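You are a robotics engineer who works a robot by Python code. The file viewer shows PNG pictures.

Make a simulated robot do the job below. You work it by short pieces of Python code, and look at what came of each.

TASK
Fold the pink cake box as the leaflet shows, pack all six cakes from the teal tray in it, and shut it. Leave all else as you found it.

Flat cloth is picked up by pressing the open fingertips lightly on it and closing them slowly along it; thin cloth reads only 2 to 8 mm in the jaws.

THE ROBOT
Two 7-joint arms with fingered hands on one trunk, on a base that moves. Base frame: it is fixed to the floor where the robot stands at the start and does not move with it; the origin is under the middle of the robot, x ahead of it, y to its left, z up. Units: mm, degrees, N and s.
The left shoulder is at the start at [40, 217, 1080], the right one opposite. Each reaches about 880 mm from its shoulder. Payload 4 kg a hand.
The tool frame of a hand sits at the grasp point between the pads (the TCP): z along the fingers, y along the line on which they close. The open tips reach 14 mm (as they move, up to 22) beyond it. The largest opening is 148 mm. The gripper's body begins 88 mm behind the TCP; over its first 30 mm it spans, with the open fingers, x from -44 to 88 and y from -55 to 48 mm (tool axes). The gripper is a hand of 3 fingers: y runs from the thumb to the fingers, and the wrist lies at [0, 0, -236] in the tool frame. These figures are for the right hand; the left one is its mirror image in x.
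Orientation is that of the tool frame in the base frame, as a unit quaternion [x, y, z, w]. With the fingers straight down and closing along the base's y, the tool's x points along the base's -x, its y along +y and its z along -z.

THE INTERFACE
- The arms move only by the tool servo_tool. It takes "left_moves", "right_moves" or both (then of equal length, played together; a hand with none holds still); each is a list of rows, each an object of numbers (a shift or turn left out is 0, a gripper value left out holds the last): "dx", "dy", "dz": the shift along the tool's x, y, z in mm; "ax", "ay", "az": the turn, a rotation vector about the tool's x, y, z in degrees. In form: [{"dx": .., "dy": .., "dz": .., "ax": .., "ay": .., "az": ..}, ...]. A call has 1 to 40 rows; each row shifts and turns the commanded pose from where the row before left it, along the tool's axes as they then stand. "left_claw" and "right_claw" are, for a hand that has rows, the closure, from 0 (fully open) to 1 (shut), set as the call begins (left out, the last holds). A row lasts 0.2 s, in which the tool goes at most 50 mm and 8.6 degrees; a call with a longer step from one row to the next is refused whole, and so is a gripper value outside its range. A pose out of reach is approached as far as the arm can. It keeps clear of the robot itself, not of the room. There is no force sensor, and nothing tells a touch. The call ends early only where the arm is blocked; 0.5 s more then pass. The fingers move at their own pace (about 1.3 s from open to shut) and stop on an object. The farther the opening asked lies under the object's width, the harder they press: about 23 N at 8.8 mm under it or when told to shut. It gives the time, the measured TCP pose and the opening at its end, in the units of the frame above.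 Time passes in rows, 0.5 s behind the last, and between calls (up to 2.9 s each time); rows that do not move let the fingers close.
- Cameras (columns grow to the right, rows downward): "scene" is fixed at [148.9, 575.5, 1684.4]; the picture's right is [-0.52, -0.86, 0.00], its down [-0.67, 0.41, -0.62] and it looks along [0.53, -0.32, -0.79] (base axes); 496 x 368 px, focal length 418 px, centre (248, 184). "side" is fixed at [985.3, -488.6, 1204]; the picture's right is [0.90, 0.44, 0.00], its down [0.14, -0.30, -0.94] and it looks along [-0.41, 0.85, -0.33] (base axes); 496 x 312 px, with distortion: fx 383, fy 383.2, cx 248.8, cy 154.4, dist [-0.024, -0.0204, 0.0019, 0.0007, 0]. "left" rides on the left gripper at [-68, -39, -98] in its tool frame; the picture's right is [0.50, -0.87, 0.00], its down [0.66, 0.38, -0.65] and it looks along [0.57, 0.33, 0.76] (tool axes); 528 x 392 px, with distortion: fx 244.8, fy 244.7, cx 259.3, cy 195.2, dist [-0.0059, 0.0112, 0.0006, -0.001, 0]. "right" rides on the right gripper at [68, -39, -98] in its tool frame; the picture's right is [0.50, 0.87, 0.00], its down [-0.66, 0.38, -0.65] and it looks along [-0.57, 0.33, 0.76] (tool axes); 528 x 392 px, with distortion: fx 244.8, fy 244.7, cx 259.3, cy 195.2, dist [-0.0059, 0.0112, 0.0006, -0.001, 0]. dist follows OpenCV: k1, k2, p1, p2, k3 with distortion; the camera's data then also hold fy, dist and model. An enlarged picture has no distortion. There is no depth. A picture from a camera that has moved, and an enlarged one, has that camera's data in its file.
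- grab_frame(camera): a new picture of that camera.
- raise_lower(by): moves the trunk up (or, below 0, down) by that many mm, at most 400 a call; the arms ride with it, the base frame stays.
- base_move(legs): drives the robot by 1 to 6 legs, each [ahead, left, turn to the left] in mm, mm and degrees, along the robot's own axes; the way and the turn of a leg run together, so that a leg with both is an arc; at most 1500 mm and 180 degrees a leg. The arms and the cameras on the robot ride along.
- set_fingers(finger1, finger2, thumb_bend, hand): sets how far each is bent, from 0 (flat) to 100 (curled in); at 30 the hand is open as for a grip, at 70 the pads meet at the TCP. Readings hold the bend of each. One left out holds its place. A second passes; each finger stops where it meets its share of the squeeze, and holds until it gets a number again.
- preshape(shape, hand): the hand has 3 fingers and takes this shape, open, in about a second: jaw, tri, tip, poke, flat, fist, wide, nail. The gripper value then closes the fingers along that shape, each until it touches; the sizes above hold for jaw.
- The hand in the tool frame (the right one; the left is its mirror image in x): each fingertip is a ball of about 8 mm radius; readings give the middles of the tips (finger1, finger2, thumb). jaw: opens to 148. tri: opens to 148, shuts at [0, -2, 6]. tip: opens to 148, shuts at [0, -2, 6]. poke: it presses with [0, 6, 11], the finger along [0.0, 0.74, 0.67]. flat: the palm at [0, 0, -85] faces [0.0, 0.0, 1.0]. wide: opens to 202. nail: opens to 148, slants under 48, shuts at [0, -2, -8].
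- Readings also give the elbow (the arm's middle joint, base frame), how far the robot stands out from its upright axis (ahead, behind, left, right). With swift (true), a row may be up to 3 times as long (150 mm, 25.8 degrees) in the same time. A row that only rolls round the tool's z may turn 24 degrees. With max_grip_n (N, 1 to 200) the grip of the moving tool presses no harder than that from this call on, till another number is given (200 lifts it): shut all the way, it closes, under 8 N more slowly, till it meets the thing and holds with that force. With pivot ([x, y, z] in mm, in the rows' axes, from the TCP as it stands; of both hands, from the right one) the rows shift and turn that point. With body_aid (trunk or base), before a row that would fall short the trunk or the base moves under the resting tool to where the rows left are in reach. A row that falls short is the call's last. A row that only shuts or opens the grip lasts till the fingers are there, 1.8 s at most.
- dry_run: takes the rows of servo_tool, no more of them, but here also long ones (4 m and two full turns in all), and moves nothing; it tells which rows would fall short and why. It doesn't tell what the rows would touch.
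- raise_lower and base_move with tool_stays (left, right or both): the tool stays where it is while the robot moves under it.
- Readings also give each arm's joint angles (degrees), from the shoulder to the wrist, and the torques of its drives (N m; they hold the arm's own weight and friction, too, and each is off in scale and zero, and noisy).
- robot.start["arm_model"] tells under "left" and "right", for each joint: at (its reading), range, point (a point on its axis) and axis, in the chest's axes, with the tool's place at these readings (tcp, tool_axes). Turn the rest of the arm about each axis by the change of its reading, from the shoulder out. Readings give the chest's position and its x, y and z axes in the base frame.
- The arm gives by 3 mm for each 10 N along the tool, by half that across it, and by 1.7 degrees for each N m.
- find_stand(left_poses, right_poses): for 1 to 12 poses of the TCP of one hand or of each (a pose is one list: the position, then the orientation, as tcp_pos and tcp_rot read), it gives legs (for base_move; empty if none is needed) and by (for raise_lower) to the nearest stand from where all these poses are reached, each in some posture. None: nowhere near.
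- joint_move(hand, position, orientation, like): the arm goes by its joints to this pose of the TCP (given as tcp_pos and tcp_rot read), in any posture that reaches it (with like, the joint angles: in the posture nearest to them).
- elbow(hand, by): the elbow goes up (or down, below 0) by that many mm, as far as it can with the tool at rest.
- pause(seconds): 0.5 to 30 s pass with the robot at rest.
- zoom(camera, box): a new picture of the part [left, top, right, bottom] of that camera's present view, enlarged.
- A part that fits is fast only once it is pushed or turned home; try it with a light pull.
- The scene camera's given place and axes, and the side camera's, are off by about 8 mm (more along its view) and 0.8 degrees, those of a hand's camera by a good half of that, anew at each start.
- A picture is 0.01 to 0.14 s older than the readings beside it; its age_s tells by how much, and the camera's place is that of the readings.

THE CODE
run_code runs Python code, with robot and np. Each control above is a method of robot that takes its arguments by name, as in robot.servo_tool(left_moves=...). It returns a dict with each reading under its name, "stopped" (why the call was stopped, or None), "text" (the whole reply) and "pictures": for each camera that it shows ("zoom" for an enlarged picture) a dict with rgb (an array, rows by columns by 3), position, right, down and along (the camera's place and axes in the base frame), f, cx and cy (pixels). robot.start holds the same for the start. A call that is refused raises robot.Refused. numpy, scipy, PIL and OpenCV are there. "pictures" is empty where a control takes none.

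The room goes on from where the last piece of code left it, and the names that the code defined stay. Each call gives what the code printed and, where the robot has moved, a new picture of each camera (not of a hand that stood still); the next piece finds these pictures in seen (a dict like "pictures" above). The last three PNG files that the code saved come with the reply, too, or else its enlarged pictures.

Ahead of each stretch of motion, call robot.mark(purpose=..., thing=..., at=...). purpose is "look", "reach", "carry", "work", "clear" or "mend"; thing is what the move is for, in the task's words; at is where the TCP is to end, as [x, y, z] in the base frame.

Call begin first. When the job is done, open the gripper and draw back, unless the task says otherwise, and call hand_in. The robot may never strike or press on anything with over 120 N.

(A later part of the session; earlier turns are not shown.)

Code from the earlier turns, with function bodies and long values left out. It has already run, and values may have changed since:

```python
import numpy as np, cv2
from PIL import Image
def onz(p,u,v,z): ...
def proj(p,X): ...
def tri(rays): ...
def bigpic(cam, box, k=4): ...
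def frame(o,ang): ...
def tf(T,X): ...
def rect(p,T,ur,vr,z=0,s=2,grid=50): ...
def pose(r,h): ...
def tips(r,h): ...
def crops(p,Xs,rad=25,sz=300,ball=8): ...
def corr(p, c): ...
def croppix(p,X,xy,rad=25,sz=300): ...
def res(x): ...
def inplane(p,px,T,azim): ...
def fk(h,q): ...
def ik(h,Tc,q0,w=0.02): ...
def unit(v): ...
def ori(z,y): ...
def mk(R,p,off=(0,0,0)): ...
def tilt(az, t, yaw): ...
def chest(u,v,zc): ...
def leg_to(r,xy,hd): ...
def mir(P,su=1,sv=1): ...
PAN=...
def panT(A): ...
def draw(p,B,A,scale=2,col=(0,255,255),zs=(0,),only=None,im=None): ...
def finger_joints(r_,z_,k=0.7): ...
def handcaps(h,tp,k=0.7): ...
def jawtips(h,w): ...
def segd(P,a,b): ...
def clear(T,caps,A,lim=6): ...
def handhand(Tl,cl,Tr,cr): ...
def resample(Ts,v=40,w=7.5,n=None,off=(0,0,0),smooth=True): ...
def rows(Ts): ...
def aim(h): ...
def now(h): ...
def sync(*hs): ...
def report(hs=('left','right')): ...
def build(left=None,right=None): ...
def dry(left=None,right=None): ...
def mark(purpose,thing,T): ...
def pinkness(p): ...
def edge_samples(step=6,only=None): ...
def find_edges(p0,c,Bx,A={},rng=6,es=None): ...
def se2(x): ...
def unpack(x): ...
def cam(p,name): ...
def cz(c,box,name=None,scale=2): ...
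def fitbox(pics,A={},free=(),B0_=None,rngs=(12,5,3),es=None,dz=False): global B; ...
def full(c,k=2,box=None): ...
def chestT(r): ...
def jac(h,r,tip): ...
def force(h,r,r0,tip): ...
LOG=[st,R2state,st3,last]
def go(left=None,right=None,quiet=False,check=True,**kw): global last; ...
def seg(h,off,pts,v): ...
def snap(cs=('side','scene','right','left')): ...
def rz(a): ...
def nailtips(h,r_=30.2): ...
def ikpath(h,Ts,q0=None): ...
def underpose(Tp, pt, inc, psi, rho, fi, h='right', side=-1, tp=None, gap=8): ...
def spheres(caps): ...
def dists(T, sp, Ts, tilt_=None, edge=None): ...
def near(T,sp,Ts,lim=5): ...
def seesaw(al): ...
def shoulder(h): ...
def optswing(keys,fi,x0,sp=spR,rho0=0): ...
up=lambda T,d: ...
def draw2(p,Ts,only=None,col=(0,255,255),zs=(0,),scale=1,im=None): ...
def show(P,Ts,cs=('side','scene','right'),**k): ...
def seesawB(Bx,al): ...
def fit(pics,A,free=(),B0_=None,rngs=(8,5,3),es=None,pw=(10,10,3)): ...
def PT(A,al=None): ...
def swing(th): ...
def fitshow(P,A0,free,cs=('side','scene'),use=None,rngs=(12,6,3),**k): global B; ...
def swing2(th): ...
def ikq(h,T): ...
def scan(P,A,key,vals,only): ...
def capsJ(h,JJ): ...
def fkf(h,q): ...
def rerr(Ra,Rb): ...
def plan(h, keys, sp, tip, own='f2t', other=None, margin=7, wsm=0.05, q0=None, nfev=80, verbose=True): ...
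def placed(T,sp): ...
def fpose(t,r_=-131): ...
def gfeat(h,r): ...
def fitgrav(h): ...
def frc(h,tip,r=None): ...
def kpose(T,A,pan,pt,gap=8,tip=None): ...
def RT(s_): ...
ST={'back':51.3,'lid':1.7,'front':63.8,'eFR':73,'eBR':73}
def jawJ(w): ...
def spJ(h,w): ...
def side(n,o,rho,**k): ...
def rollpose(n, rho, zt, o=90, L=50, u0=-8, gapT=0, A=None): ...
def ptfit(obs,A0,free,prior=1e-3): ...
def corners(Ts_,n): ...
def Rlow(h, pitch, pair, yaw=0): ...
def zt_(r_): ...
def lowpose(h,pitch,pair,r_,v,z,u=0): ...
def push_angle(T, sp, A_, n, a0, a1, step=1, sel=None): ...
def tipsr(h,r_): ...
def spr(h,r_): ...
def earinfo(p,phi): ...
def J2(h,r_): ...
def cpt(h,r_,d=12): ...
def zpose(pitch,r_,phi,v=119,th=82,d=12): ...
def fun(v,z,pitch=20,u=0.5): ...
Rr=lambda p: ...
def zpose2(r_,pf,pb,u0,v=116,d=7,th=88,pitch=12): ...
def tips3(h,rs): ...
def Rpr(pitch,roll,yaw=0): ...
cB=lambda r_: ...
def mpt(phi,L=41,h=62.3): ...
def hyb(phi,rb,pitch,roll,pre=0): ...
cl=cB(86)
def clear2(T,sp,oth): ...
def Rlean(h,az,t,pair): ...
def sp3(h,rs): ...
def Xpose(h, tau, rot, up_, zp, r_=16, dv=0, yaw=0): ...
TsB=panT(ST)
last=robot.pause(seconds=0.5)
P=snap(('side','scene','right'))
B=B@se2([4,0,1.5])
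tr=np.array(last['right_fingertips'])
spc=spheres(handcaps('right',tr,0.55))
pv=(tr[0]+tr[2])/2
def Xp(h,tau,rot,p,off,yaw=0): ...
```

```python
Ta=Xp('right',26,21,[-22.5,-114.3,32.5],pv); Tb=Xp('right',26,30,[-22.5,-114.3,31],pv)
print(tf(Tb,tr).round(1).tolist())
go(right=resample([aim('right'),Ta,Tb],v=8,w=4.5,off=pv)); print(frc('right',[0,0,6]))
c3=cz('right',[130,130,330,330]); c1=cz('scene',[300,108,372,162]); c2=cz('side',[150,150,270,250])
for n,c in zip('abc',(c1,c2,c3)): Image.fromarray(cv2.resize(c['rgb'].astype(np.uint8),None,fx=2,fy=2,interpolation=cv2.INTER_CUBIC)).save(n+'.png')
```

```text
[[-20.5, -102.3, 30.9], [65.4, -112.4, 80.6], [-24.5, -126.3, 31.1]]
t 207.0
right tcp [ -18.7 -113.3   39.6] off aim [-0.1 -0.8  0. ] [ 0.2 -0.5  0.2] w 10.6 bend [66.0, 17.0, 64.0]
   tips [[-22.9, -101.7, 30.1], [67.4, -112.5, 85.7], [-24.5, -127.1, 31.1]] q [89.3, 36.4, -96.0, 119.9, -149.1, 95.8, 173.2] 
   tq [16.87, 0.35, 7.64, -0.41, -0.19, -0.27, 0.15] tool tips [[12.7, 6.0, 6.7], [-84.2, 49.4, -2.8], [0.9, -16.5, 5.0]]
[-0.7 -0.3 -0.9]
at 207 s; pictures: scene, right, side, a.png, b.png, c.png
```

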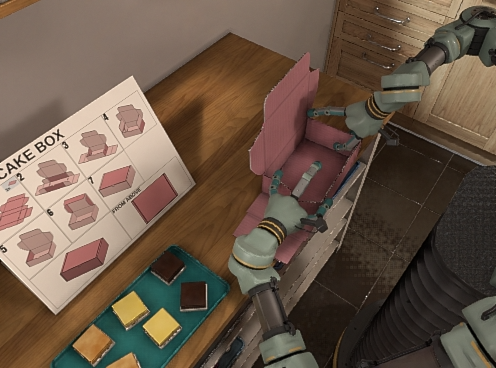

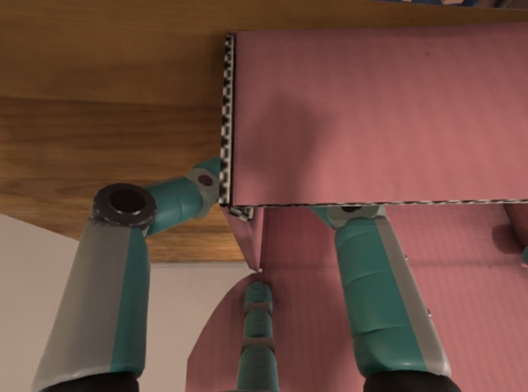

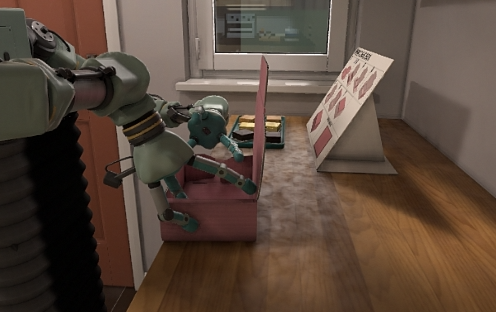

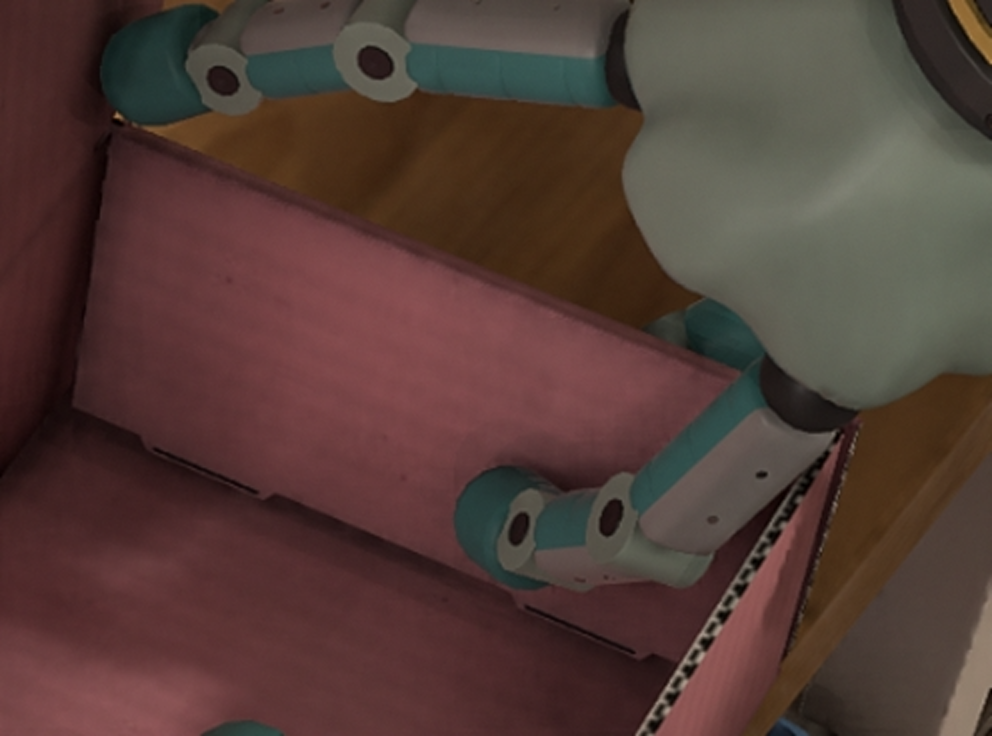

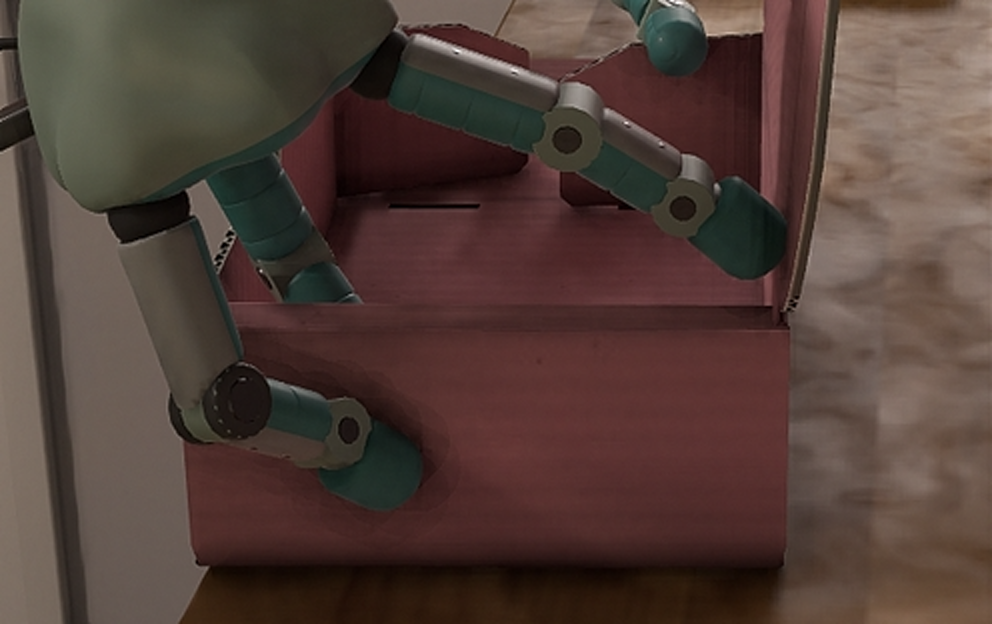

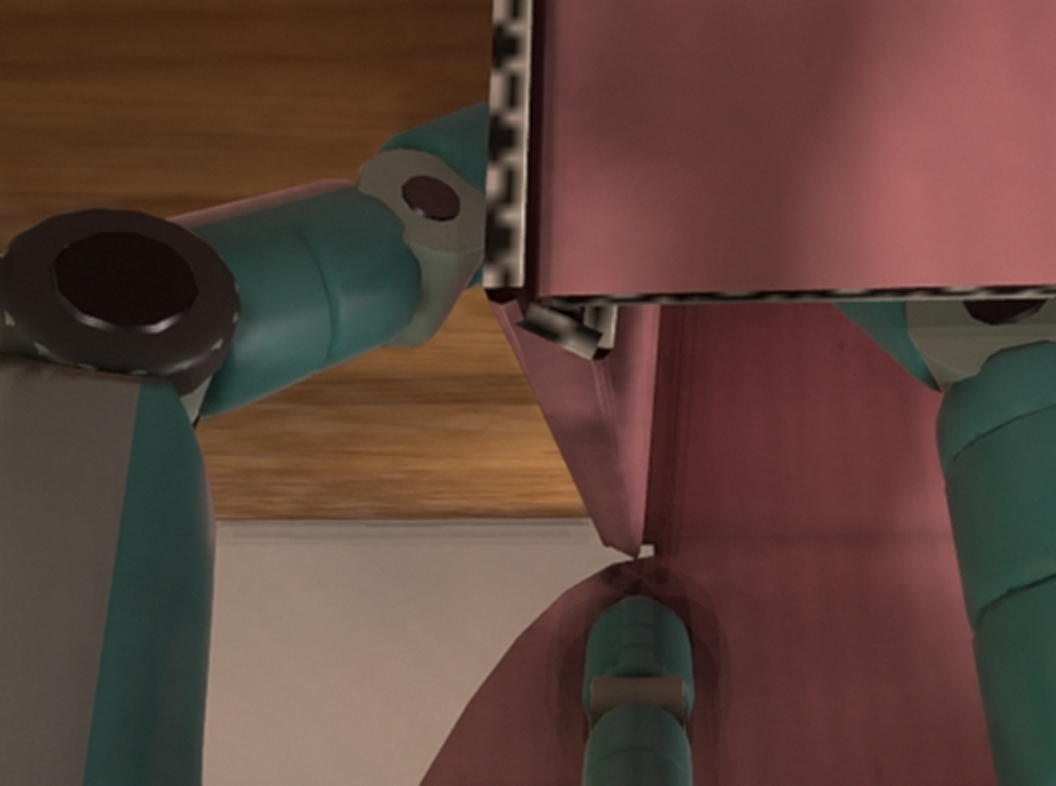

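```python
last=robot.set_fingers(finger1=72,thumb_bend=69,hand='right'); LOG.append(last); print(last['right_bend'],tf(now('right'),last['right_fingertips']).round(1).tolist())
c1=cz('scene',[300,108,372,162])
last=robot.set_fingers(finger2=42,hand='right'); LOG.append(last); print(last['right_bend'],tf(now('right'),last['right_fingertips']).round(1).tolist())
T0=aim('right'); go(right=resample([T0,up(T0,[0,0,-5])],n=3)); print(frc('right',[0,0,6]))
c3=cz('right',[130,130,330,330]); c2=cz('scene',[300,108,372,162])
for n,c in zip('abc',(c1,c2,c3)): Image.fromarray(cv2.resize(c['rgb'].astype(np.uint8),None,fx=2,fy=2,interpolation=cv2.INTER_CUBIC)).save(n+'.png')
```

```text
[69.0, 17.0, 69.0] [[-19.4, -105.3, 32.1], [67.5, -114.8, 85.8], [-21.7, -126.0, 29.5]]
[69.0, 28.0, 68.0] [[-20.0, -105.7, 32.6], [59.1, -116.0, 73.7], [-20.5, -126.7, 31.0]]
t 210.0
right tcp [ -17.1 -113.3   39.8] off aim [ 1.5 -0.8  5.2] [ 0.5 -1.  -0.5] w 5.6 bend [69.0, 28.0, 68.0]
   tips [[-19.1, -104.2, 32.2], [59.7, -114.8, 73.9], [-19.6, -125.1, 30.5]] q [89.0, 36.5, -95.8, 120.0, -149.9, 96.0, 173.9] 
   tq [12.26, -1.89, 4.81, 0.65, 0.69, -0.79, -0.22] tool tips [[9.1, 5.2, 5.9], [-72.9, 41.6, 4.5], [-0.5, -13.5, 7.1]]
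[-1.8 -5.7  9.2]
at 210 s; pictures: scene, right, side, a.png, b.png, c.png
```

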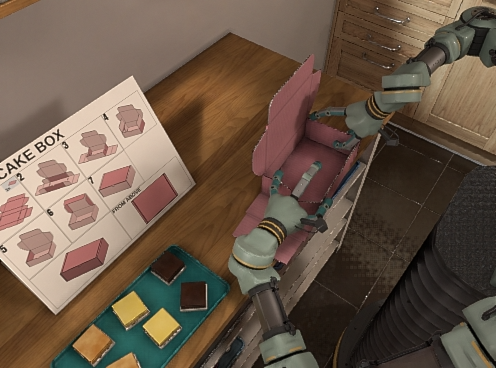

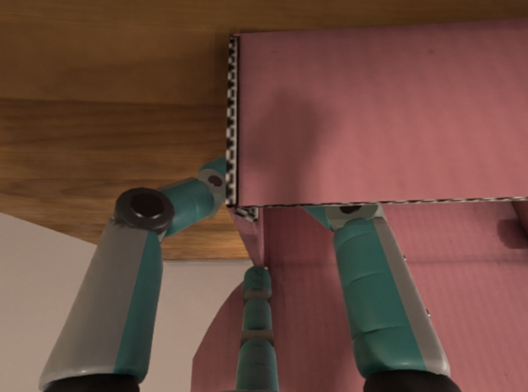

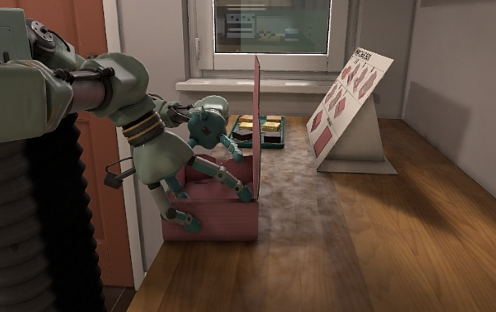

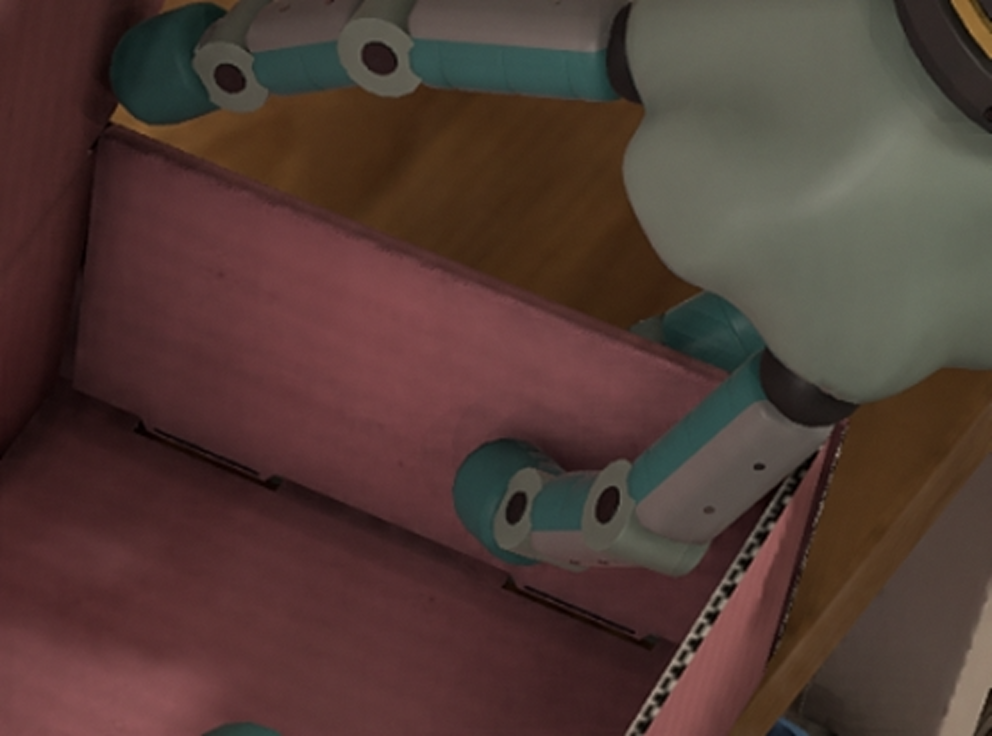

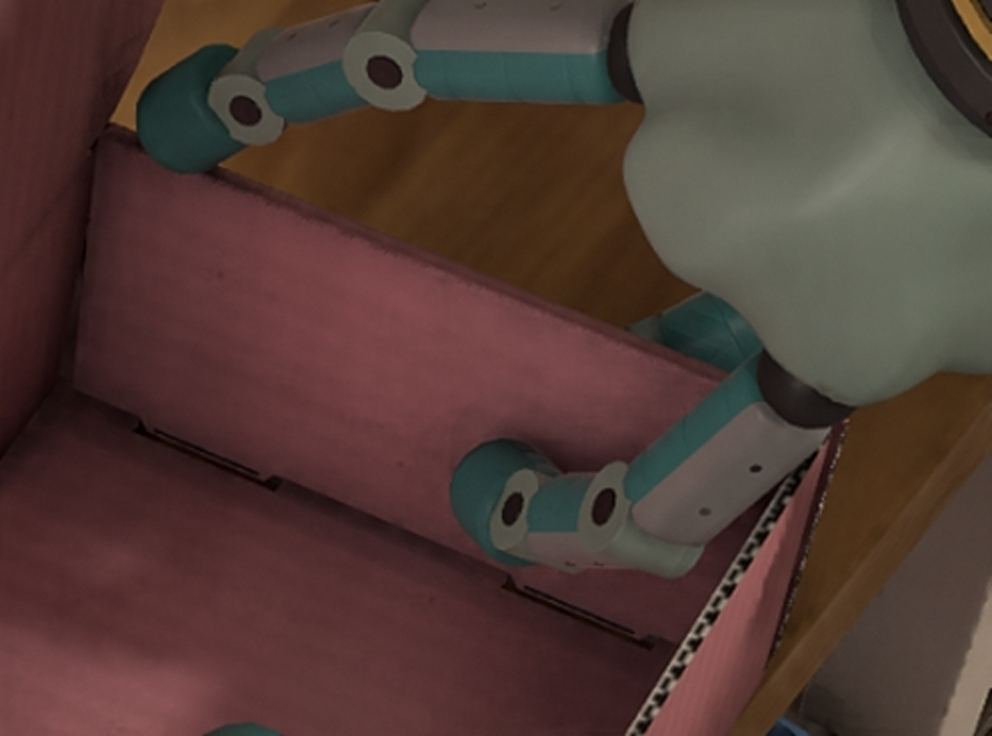

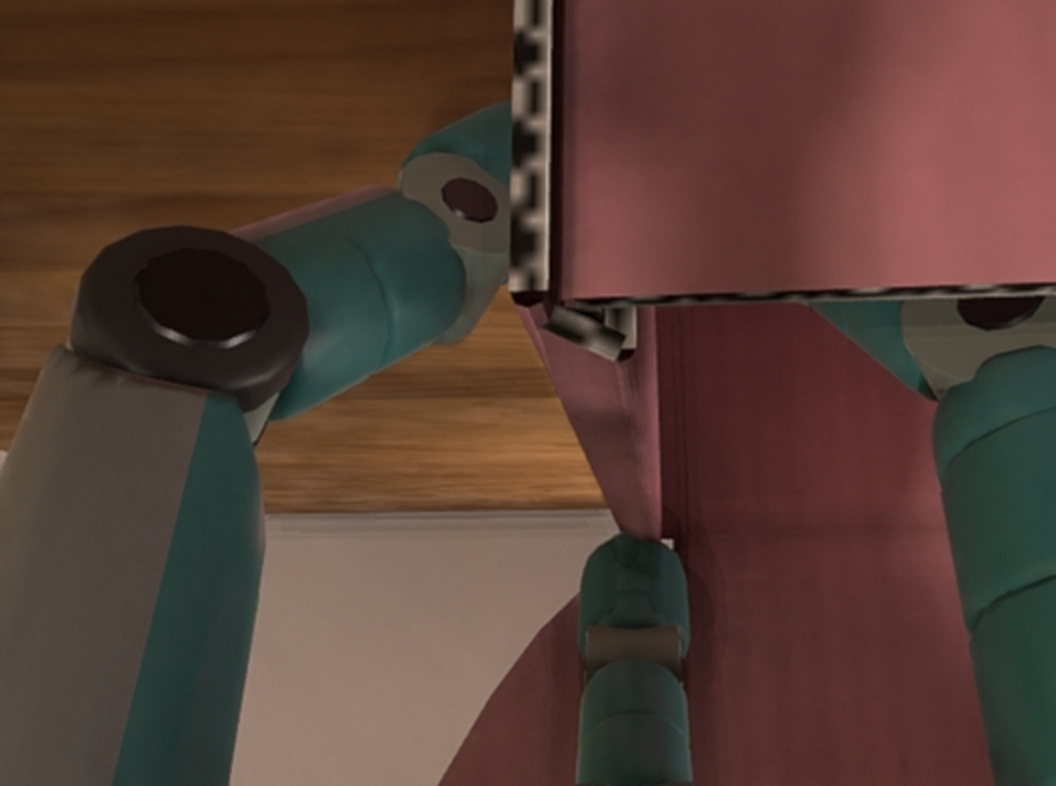

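```python
T0=aim('right'); Tn=mk(rz(1.5)@T0[:3,:3],tf(T0,pv)+[0,1,-10],pv)
go(right=resample([T0,Tn],n=4,off=pv)); print(frc('right',[-30,15,6]))
c3=cz('right',[130,130,330,330]); c2=cz('scene',[300,108,372,162])
for n,c in zip('bc',(c2,c3)): Image.fromarray(cv2.resize(c['rgb'].astype(np.uint8),None,fx=2,fy=2,interpolation=cv2.INTER_CUBIC)).save(n+'.png')
```

```text
t 211.1
right tcp [ -17.5 -114.1   37.4] off aim [ 1.1 -2.7 12.8] [ 0.2 -1.9 -1. ] w 5.4 bend [70.0, 27.0, 68.0]
   tips [[-18.8, -105.1, 31.2], [59.4, -115.1, 75.0], [-19.9, -125.3, 27.8]] q [88.3, 36.8, -96.1, 120.3, -151.2, 95.1, 173.5] 
   tq [7.87, -2.82, 1.72, 1.44, 1.82, -0.85, -0.36] tool tips [[7.9, 5.8, 5.0], [-74.9, 41.4, 2.7], [0.2, -13.1, 7.3]]
[-3.  -8.2 17.4]
at 211 s; pictures: scene, right, side, b.png, c.png
```

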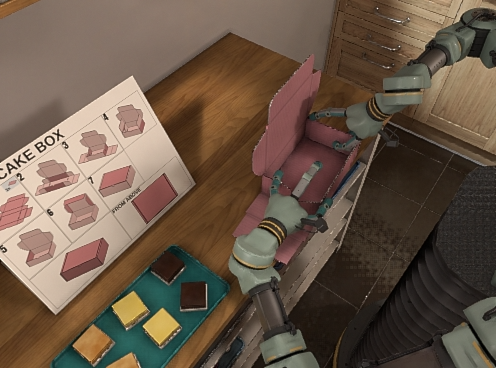

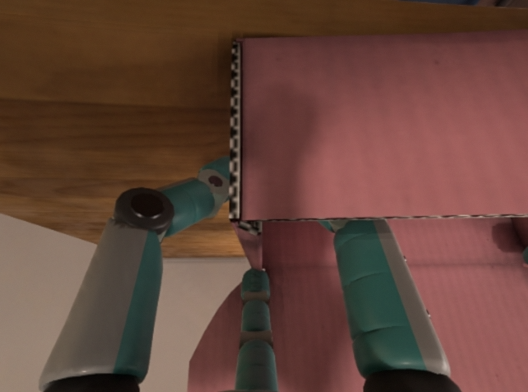

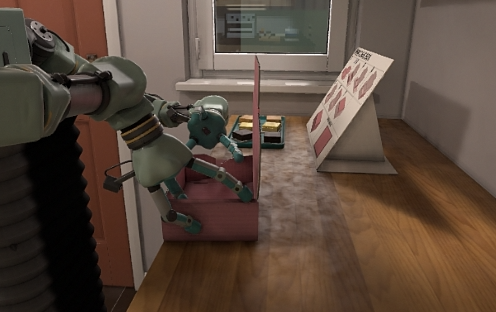

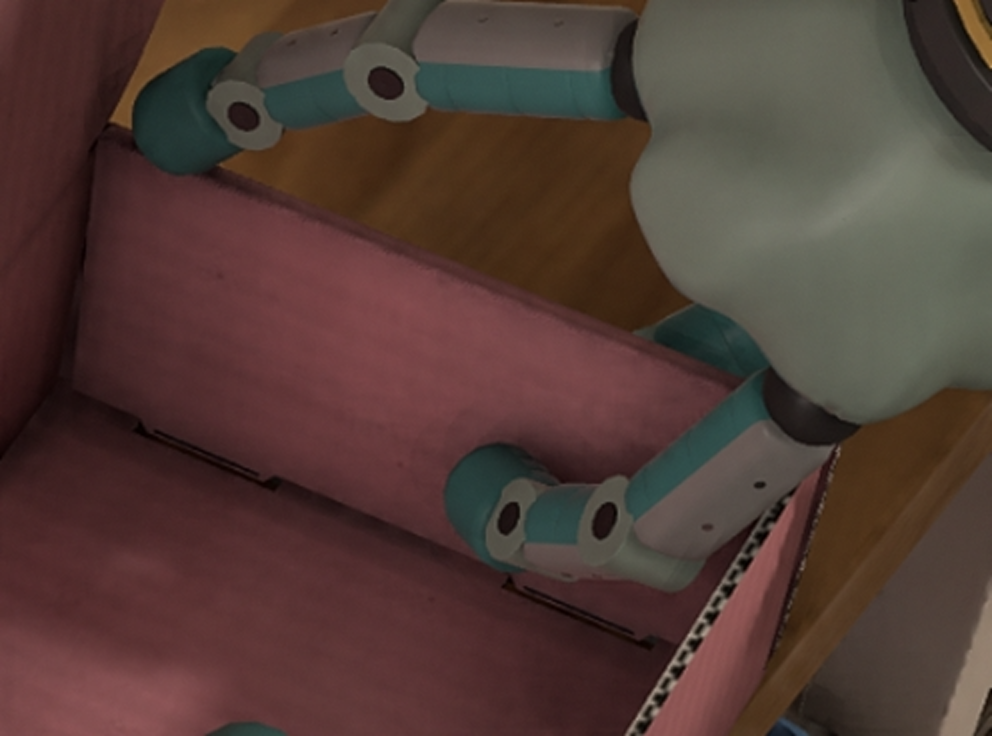

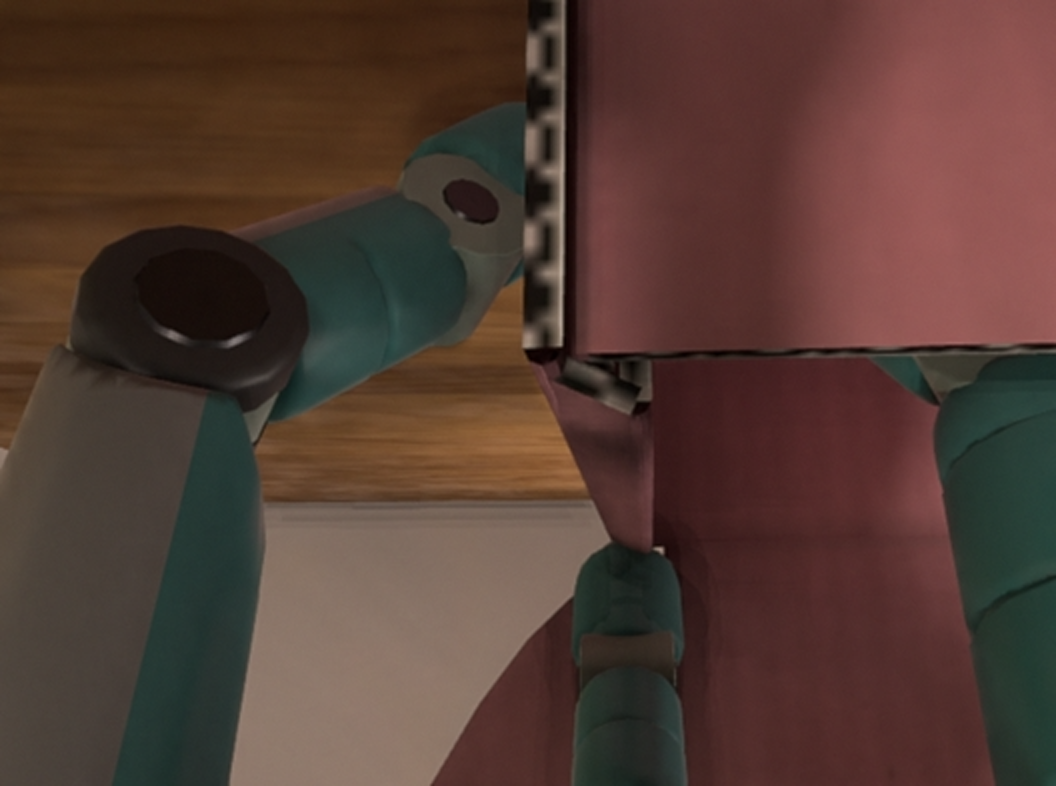

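```python
P=snap(('side','scene'))
A=fitshow(P,side('R',90,180,sR=65,iR=115),['front','back','lid'],cs=(),use=('side','scene'),rngs=(8,5,3)); report(['right'])
Bi=np.linalg.inv(B)
pb=proj(cam(robot.grab_frame(camera='scene')['pictures']['scene'],'scene'),tf(B,np.array([[40,-110.7,0],[-40,110.7,0]]))); print(pb)
c1=cz('scene',[int(pb[0,0])-12,int(pb[0,1])-9,int(pb[0,0])+12,int(pb[0,1])+9])
pl_=proj(cam(robot.grab_frame(camera='left')['pictures']['left'],'left'),tf(B,np.array([[40,-110.7,0]]))); print(pl_)
c2=cz('left',[int(pl_[0,0])-28,int(pl_[0,1])-21,int(pl_[0,0])+28,int(pl_[0,1])+21])
def big(c,n,g=1.8): Image.fromarray(np.clip(cv2.resize(c['rgb'].astype(np.float32),None,fx=2,fy=2,interpolation=cv2.INTER_CUBIC)*g,0,255).astype(np.uint8)).save(n+'.png')
big(c1,'a'); big(c2,'b')
```

```text
box on table [-86.3  12.3] 5.57 [(50, 0.4), (107, 0.48)] {'back': 92.1, 'lid': -2.9, 'front': 91.0, 'eFR': 90, 'eBR': 90, 'eFL': 71, 'eBL': 90, 'oR': 90, 'sR': 65, 'iR': 115}
right tcp [ -21.7 -115.1   37.4] off aim [ 1.1 -2.7 12.8] [ 0.2 -1.9 -1. ] w 5.4 bend [70.0, 27.0, 68.0]
   tips [[-22.9, -106.1, 31.2], [55.2, -116.6, 75.0], [-24.2, -126.3, 27.8]] q [88.3, 36.8, -96.1, 120.3, -151.2, 95.1, 173.5] 
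   tq [7.87, -2.82, 1.72, 1.44, 1.82, -0.85, -0.36] tool tips [[7.9, 5.8, 5.0], [-74.9, 41.4, 2.7], [0.2, -13.1, 7.3]]
[[314.27 141.24]
 [304.05 211.38]]
[[283.49 154.04]]
at 211 s; pictures: a.png, b.png
```

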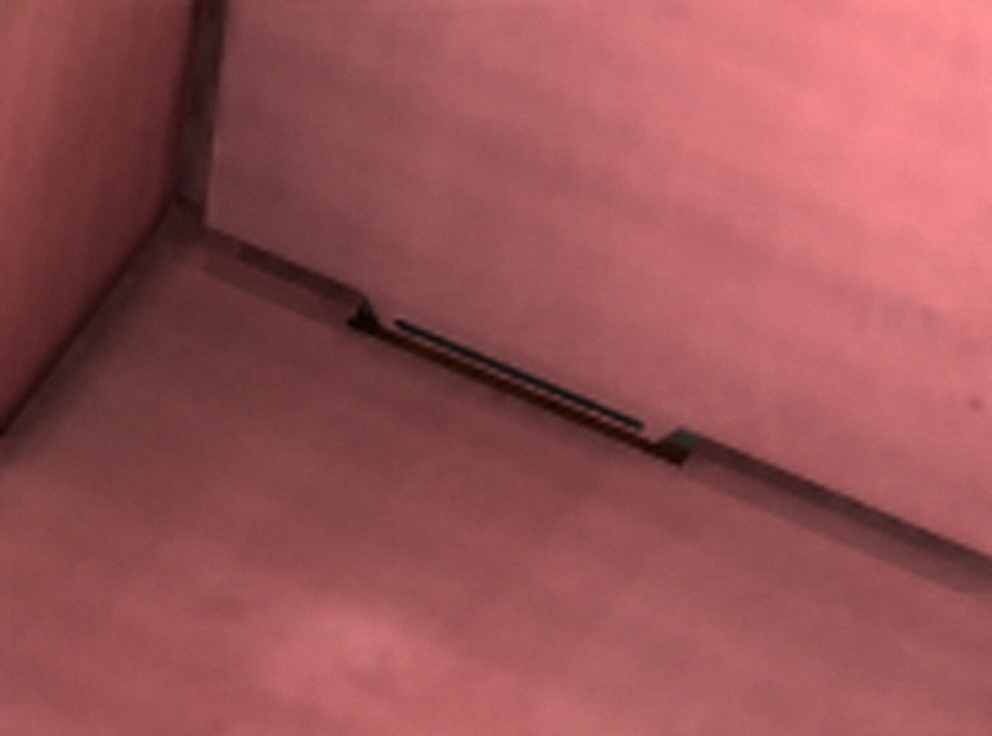

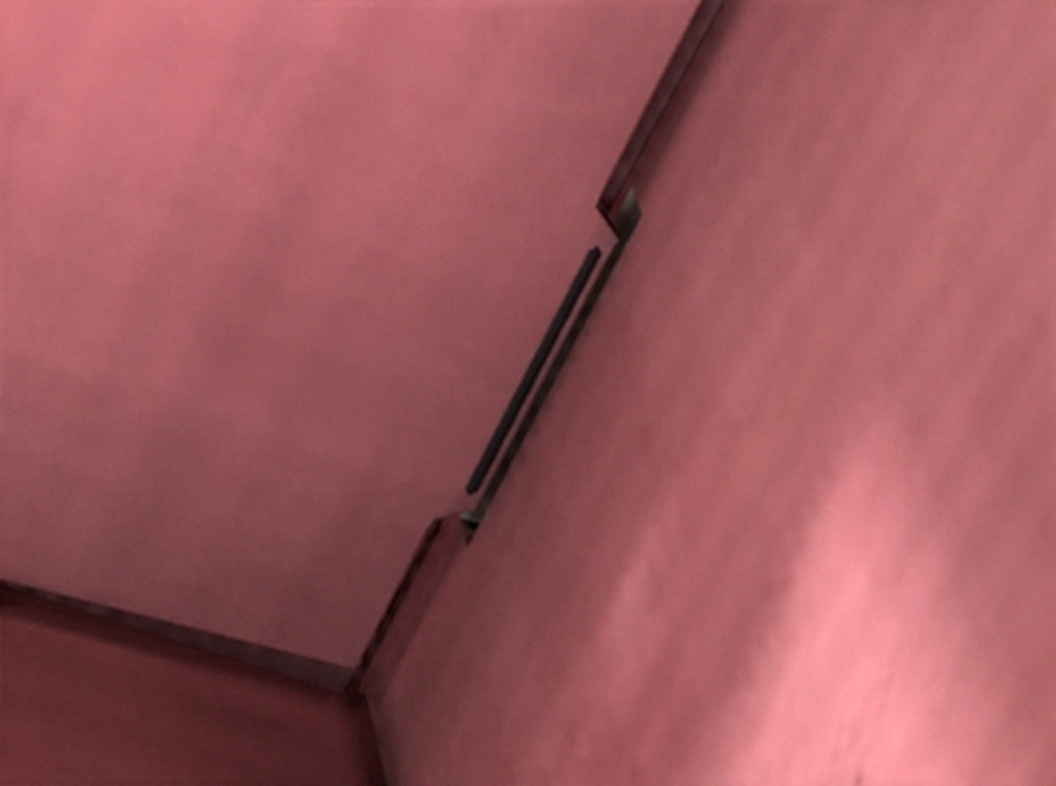

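```python
tr=np.array(last['right_fingertips']); pv=(tr[0]+tr[2])/2
Tn=now('right'); Tu=mk(Tn[:3,:3],tf(Tn,pv)+[0,1.0,0.5],pv)
go(right=resample([aim('right'),Tu],n=3,off=pv),quiet=True)
last=robot.set_fingers(finger2=22,hand='right'); LOG.append(last); print(last['right_bend'],tf(now('right'),last['right_fingertips']).round(1).tolist())
Ty=mk(rz(4.2)@Tu[:3,:3],tf(Tu,pv),pv)
go(right=resample([Tu,Ty],n=2,off=pv)); print(frc('right',[-30,15,6]))
c3=cz('right',[130,130,330,330]); big(c3,'c',1)
```

```text
[69.0, 24.0, 69.0] [[-21.7, -107.1, 30.8], [59.0, -116.4, 77.8], [-23.0, -127.9, 28.1]]
t 214.1
right tcp [ -21.4 -114.3   38. ] off aim [ 0.4 -0.4  0.1] [-0.1 -0.1 -0.5] w 6.1 bend [69.0, 24.0, 69.0]
   tips [[-22.3, -105.2, 31.1], [58.8, -109.6, 77.5], [-22.7, -126.8, 28.1]] q [88.3, 38.0, -95.6, 121.0, -150.1, 93.3, 170.2] 
   tq [16.11, -0.18, 7.1, 0.37, 0.24, -0.6, -0.14] tool tips [[7.7, 6.2, 6.0], [-77.8, 44.2, 2.7], [-0.5, -14.0, 7.7]]
[-0.  -2.   0.5]
at 214 s; pictures: scene, right, side, c.png
```

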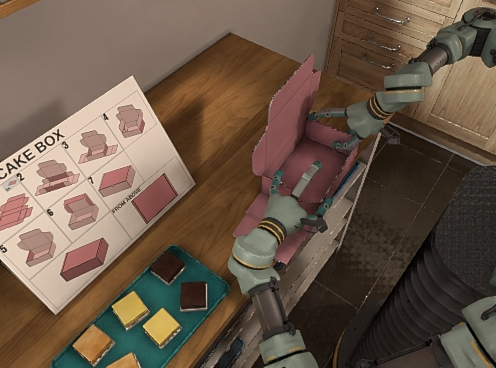

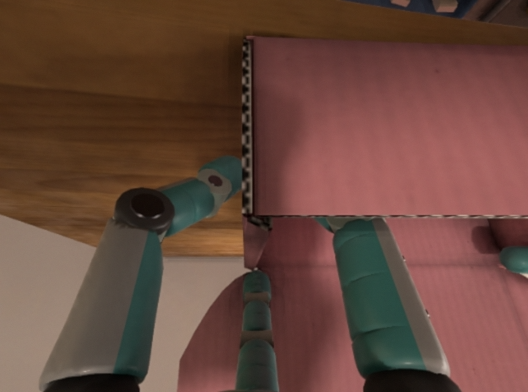

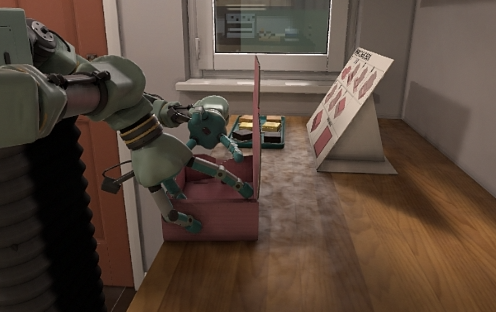

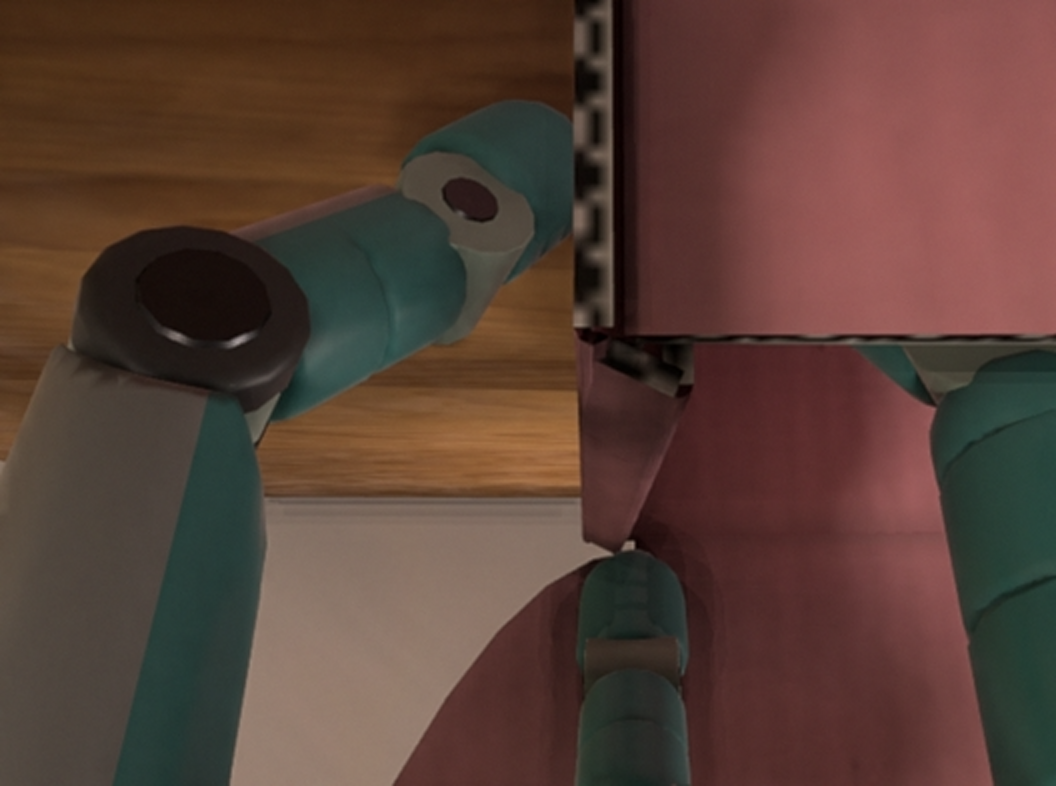

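```python
import inspect
print(ST); print(PAN)
P=snap(('side','scene','right'))
for c in P: big(P[c],c,1.3) if False else Image.fromarray(P[c]['rgb']).save(c+'.png')
```

```text
{'back': 89.5, 'lid': 1.3, 'front': 90, 'eFR': 90, 'eBR': 90, 'eFL': 71, 'eBL': 90, 'oR': 90, 'sR': 90, 'iR': 90}
{'base': (None, None, None, [(-76, -116.5), (76, -116.5), (76, 116.5), (-76, 116.5)]), 'front': ('base', (-76, 0), (-1, 0), [(-76, -114), (-143, -114), (-143, 114), (-76, 114)]), 'back': ('base', (76, 0), (1, 0), [(76, -114), (143.5, -114), (143.5, 114), (76, 114)]), 'lid': ('back', (143.5, 0), (1, 0), [(143.5, -106), (291, -106), (291, 106), (143.5, 106)]), 'tuck': ('lid', (291, 0), (1, 0), [(291, -101.5), (333, -101.5), (347, -95.5), (353, -81.5), (353, 81.5), (347, 95.5), (333, 101.5), (291, 101.5)]), 'eFL': ('front', (0, 114), (0, 1), [(-79, 114), (-141, 114), (-138, 161), (-126, 185), (-82, 185), (-79, 182)]), 'eBL': ('back', (0, 114), (0, 1), [(79, 114), (141, 114), (138, 161), (126, 185), (82, 185), (79, 182)]), 'dL': ('lid', (0, 106), (0, 1), [(146, 106), (284, 106), (264, 164), (209, 164), (185, 151), (168, 139), (156, 128), (149, 117)]), 'oL': ('base', (0, 116.5), (0, 1), [(-77, 116.5), (77, 116.5), (77, 184.5), (-77, 184.5)]), 'sL': ('oL', (0, 184.5), (0, 1), [(-72.5, 184.5), (72.5, 184.5), (72.5, 191), (-72.5, 191)]), 'iL': ('sL', (0, 191), (0, 1), [(-72.5, 191), (72.5, 191), (70, 256.5), (54, 256.5), (53, 259.5), (27, 259.5), (26, 256.5), (-26, 256.5), (-27, 259.5), (-53, 259.5), (-54, 256.5), (-70, 256.5)]), 'eFR': ('front', (0, -114), (0, -1), [(-79, -114), (-141, -114), (-138, -161), (-126, -185), (-82, -185), (-79, -182)]), 'eBR': ('back', (0, -114), (0, -1), [(79, -114), (141, -114), (138, -161), (126, -185), (82, -185), (79, -182)]), 'dR': ('lid', (0, -106), (0, -1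), [(146, -106), (284, -106), (264, -164), (209, -164), (185, -151), (168, -139), (156, -128), (149, -117)]), 'oR': ('base', (0, -116.5), (0, -1), [(-77, -116.5), (77, -116.5), (77, -184.5), (-77, -184.5)]), 'sR': ('oR', (0, -184.5), (0, -1), [(-72.5, -184.5), (72.5, -184.5), (72.5, -191), (-72.5, -191)]), 'iR': ('sR', (0, -191), (0, -1), [(-72.5, -191), (72.5, -191), (70, -256.5), (54, -256.5), (53, -259.5), (27, -259.5), (26, -256.5), (-26, -256.5), (-27, -259.5), (-53, -259.5), (-54, -256.5), (-70, -256.5)])}
at 214 s; pictures: side.png, scene.png, right.png
```

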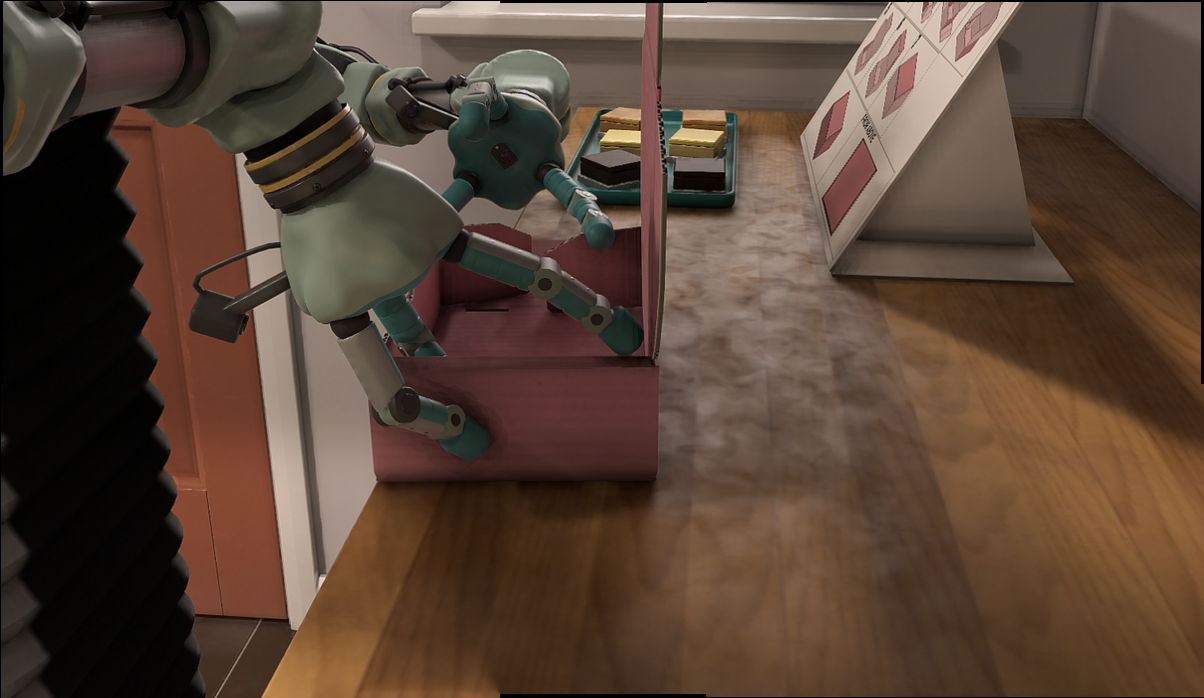

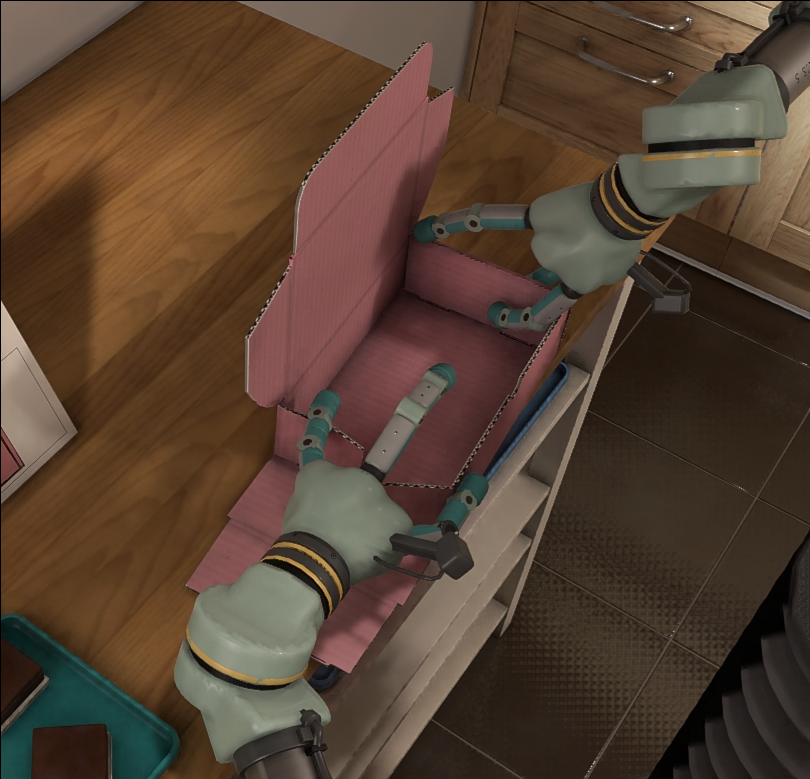

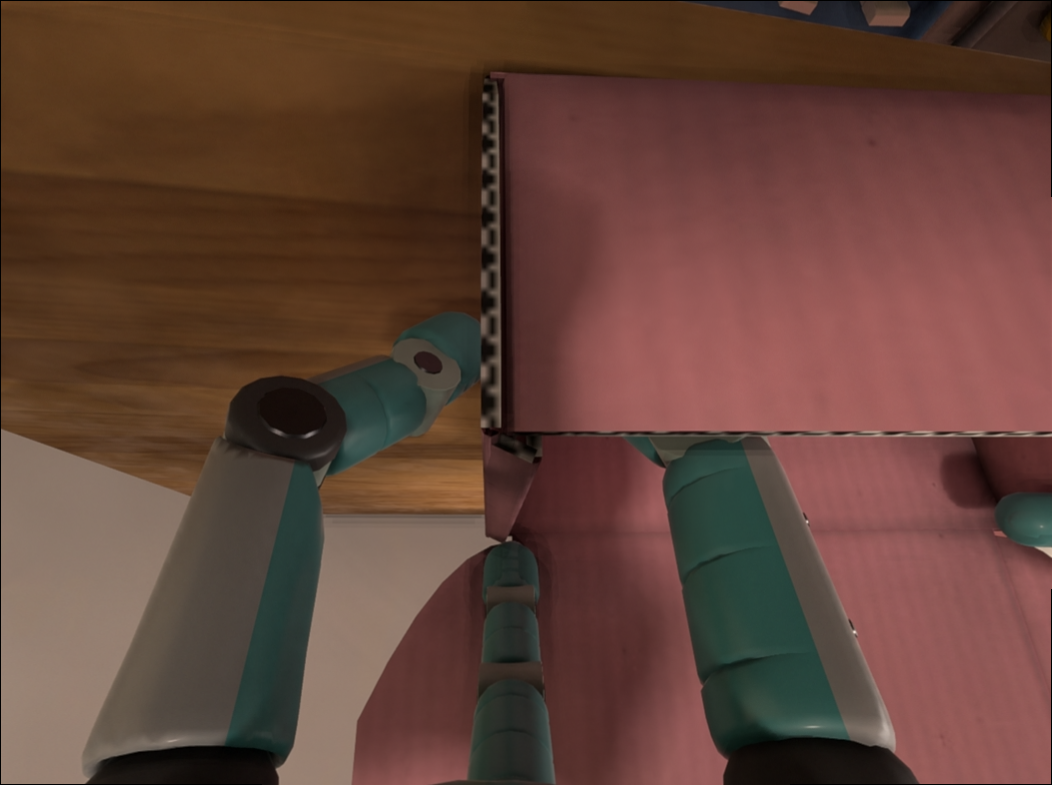

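```python
c=cz('right',[130,130,330,330],'a.png')
mark('work','right inner wall of the cake box',aim('right'))
last=robot.set_fingers(finger2=45,hand='right'); report(['right'])
print(frc('right',[-50,30,6]))
c=cz('right',[130,130,330,330],'b.png'); c=cz('scene',[300,108,372,162],'c.png')
```

```text
right tcp [ -22.3 -113.6   39.2] off aim [-0.5  0.3  1.3] [-0.   0.1  0.4] w 6.2 bend [70.0, 38.0, 68.0]
   tips [[-24.5, -105.1, 32.4], [40.7, -105.8, 62.4], [-24.1, -126.2, 29.3]] q [88.3, 38.2, -95.5, 121.1, -149.8, 92.8, 169.6] 
   tq [16.41, 1.63, 6.76, -0.49, 0.27, 0.02, 0.23] tool tips [[8.2, 5.3, 5.4], [-56.6, 35.8, 9.1], [-0.1, -14.3, 7.5]]
[ 0.6  2.1 -0.3]
at 215 s; pictures: scene, side, a.png, b.png, c.png
```

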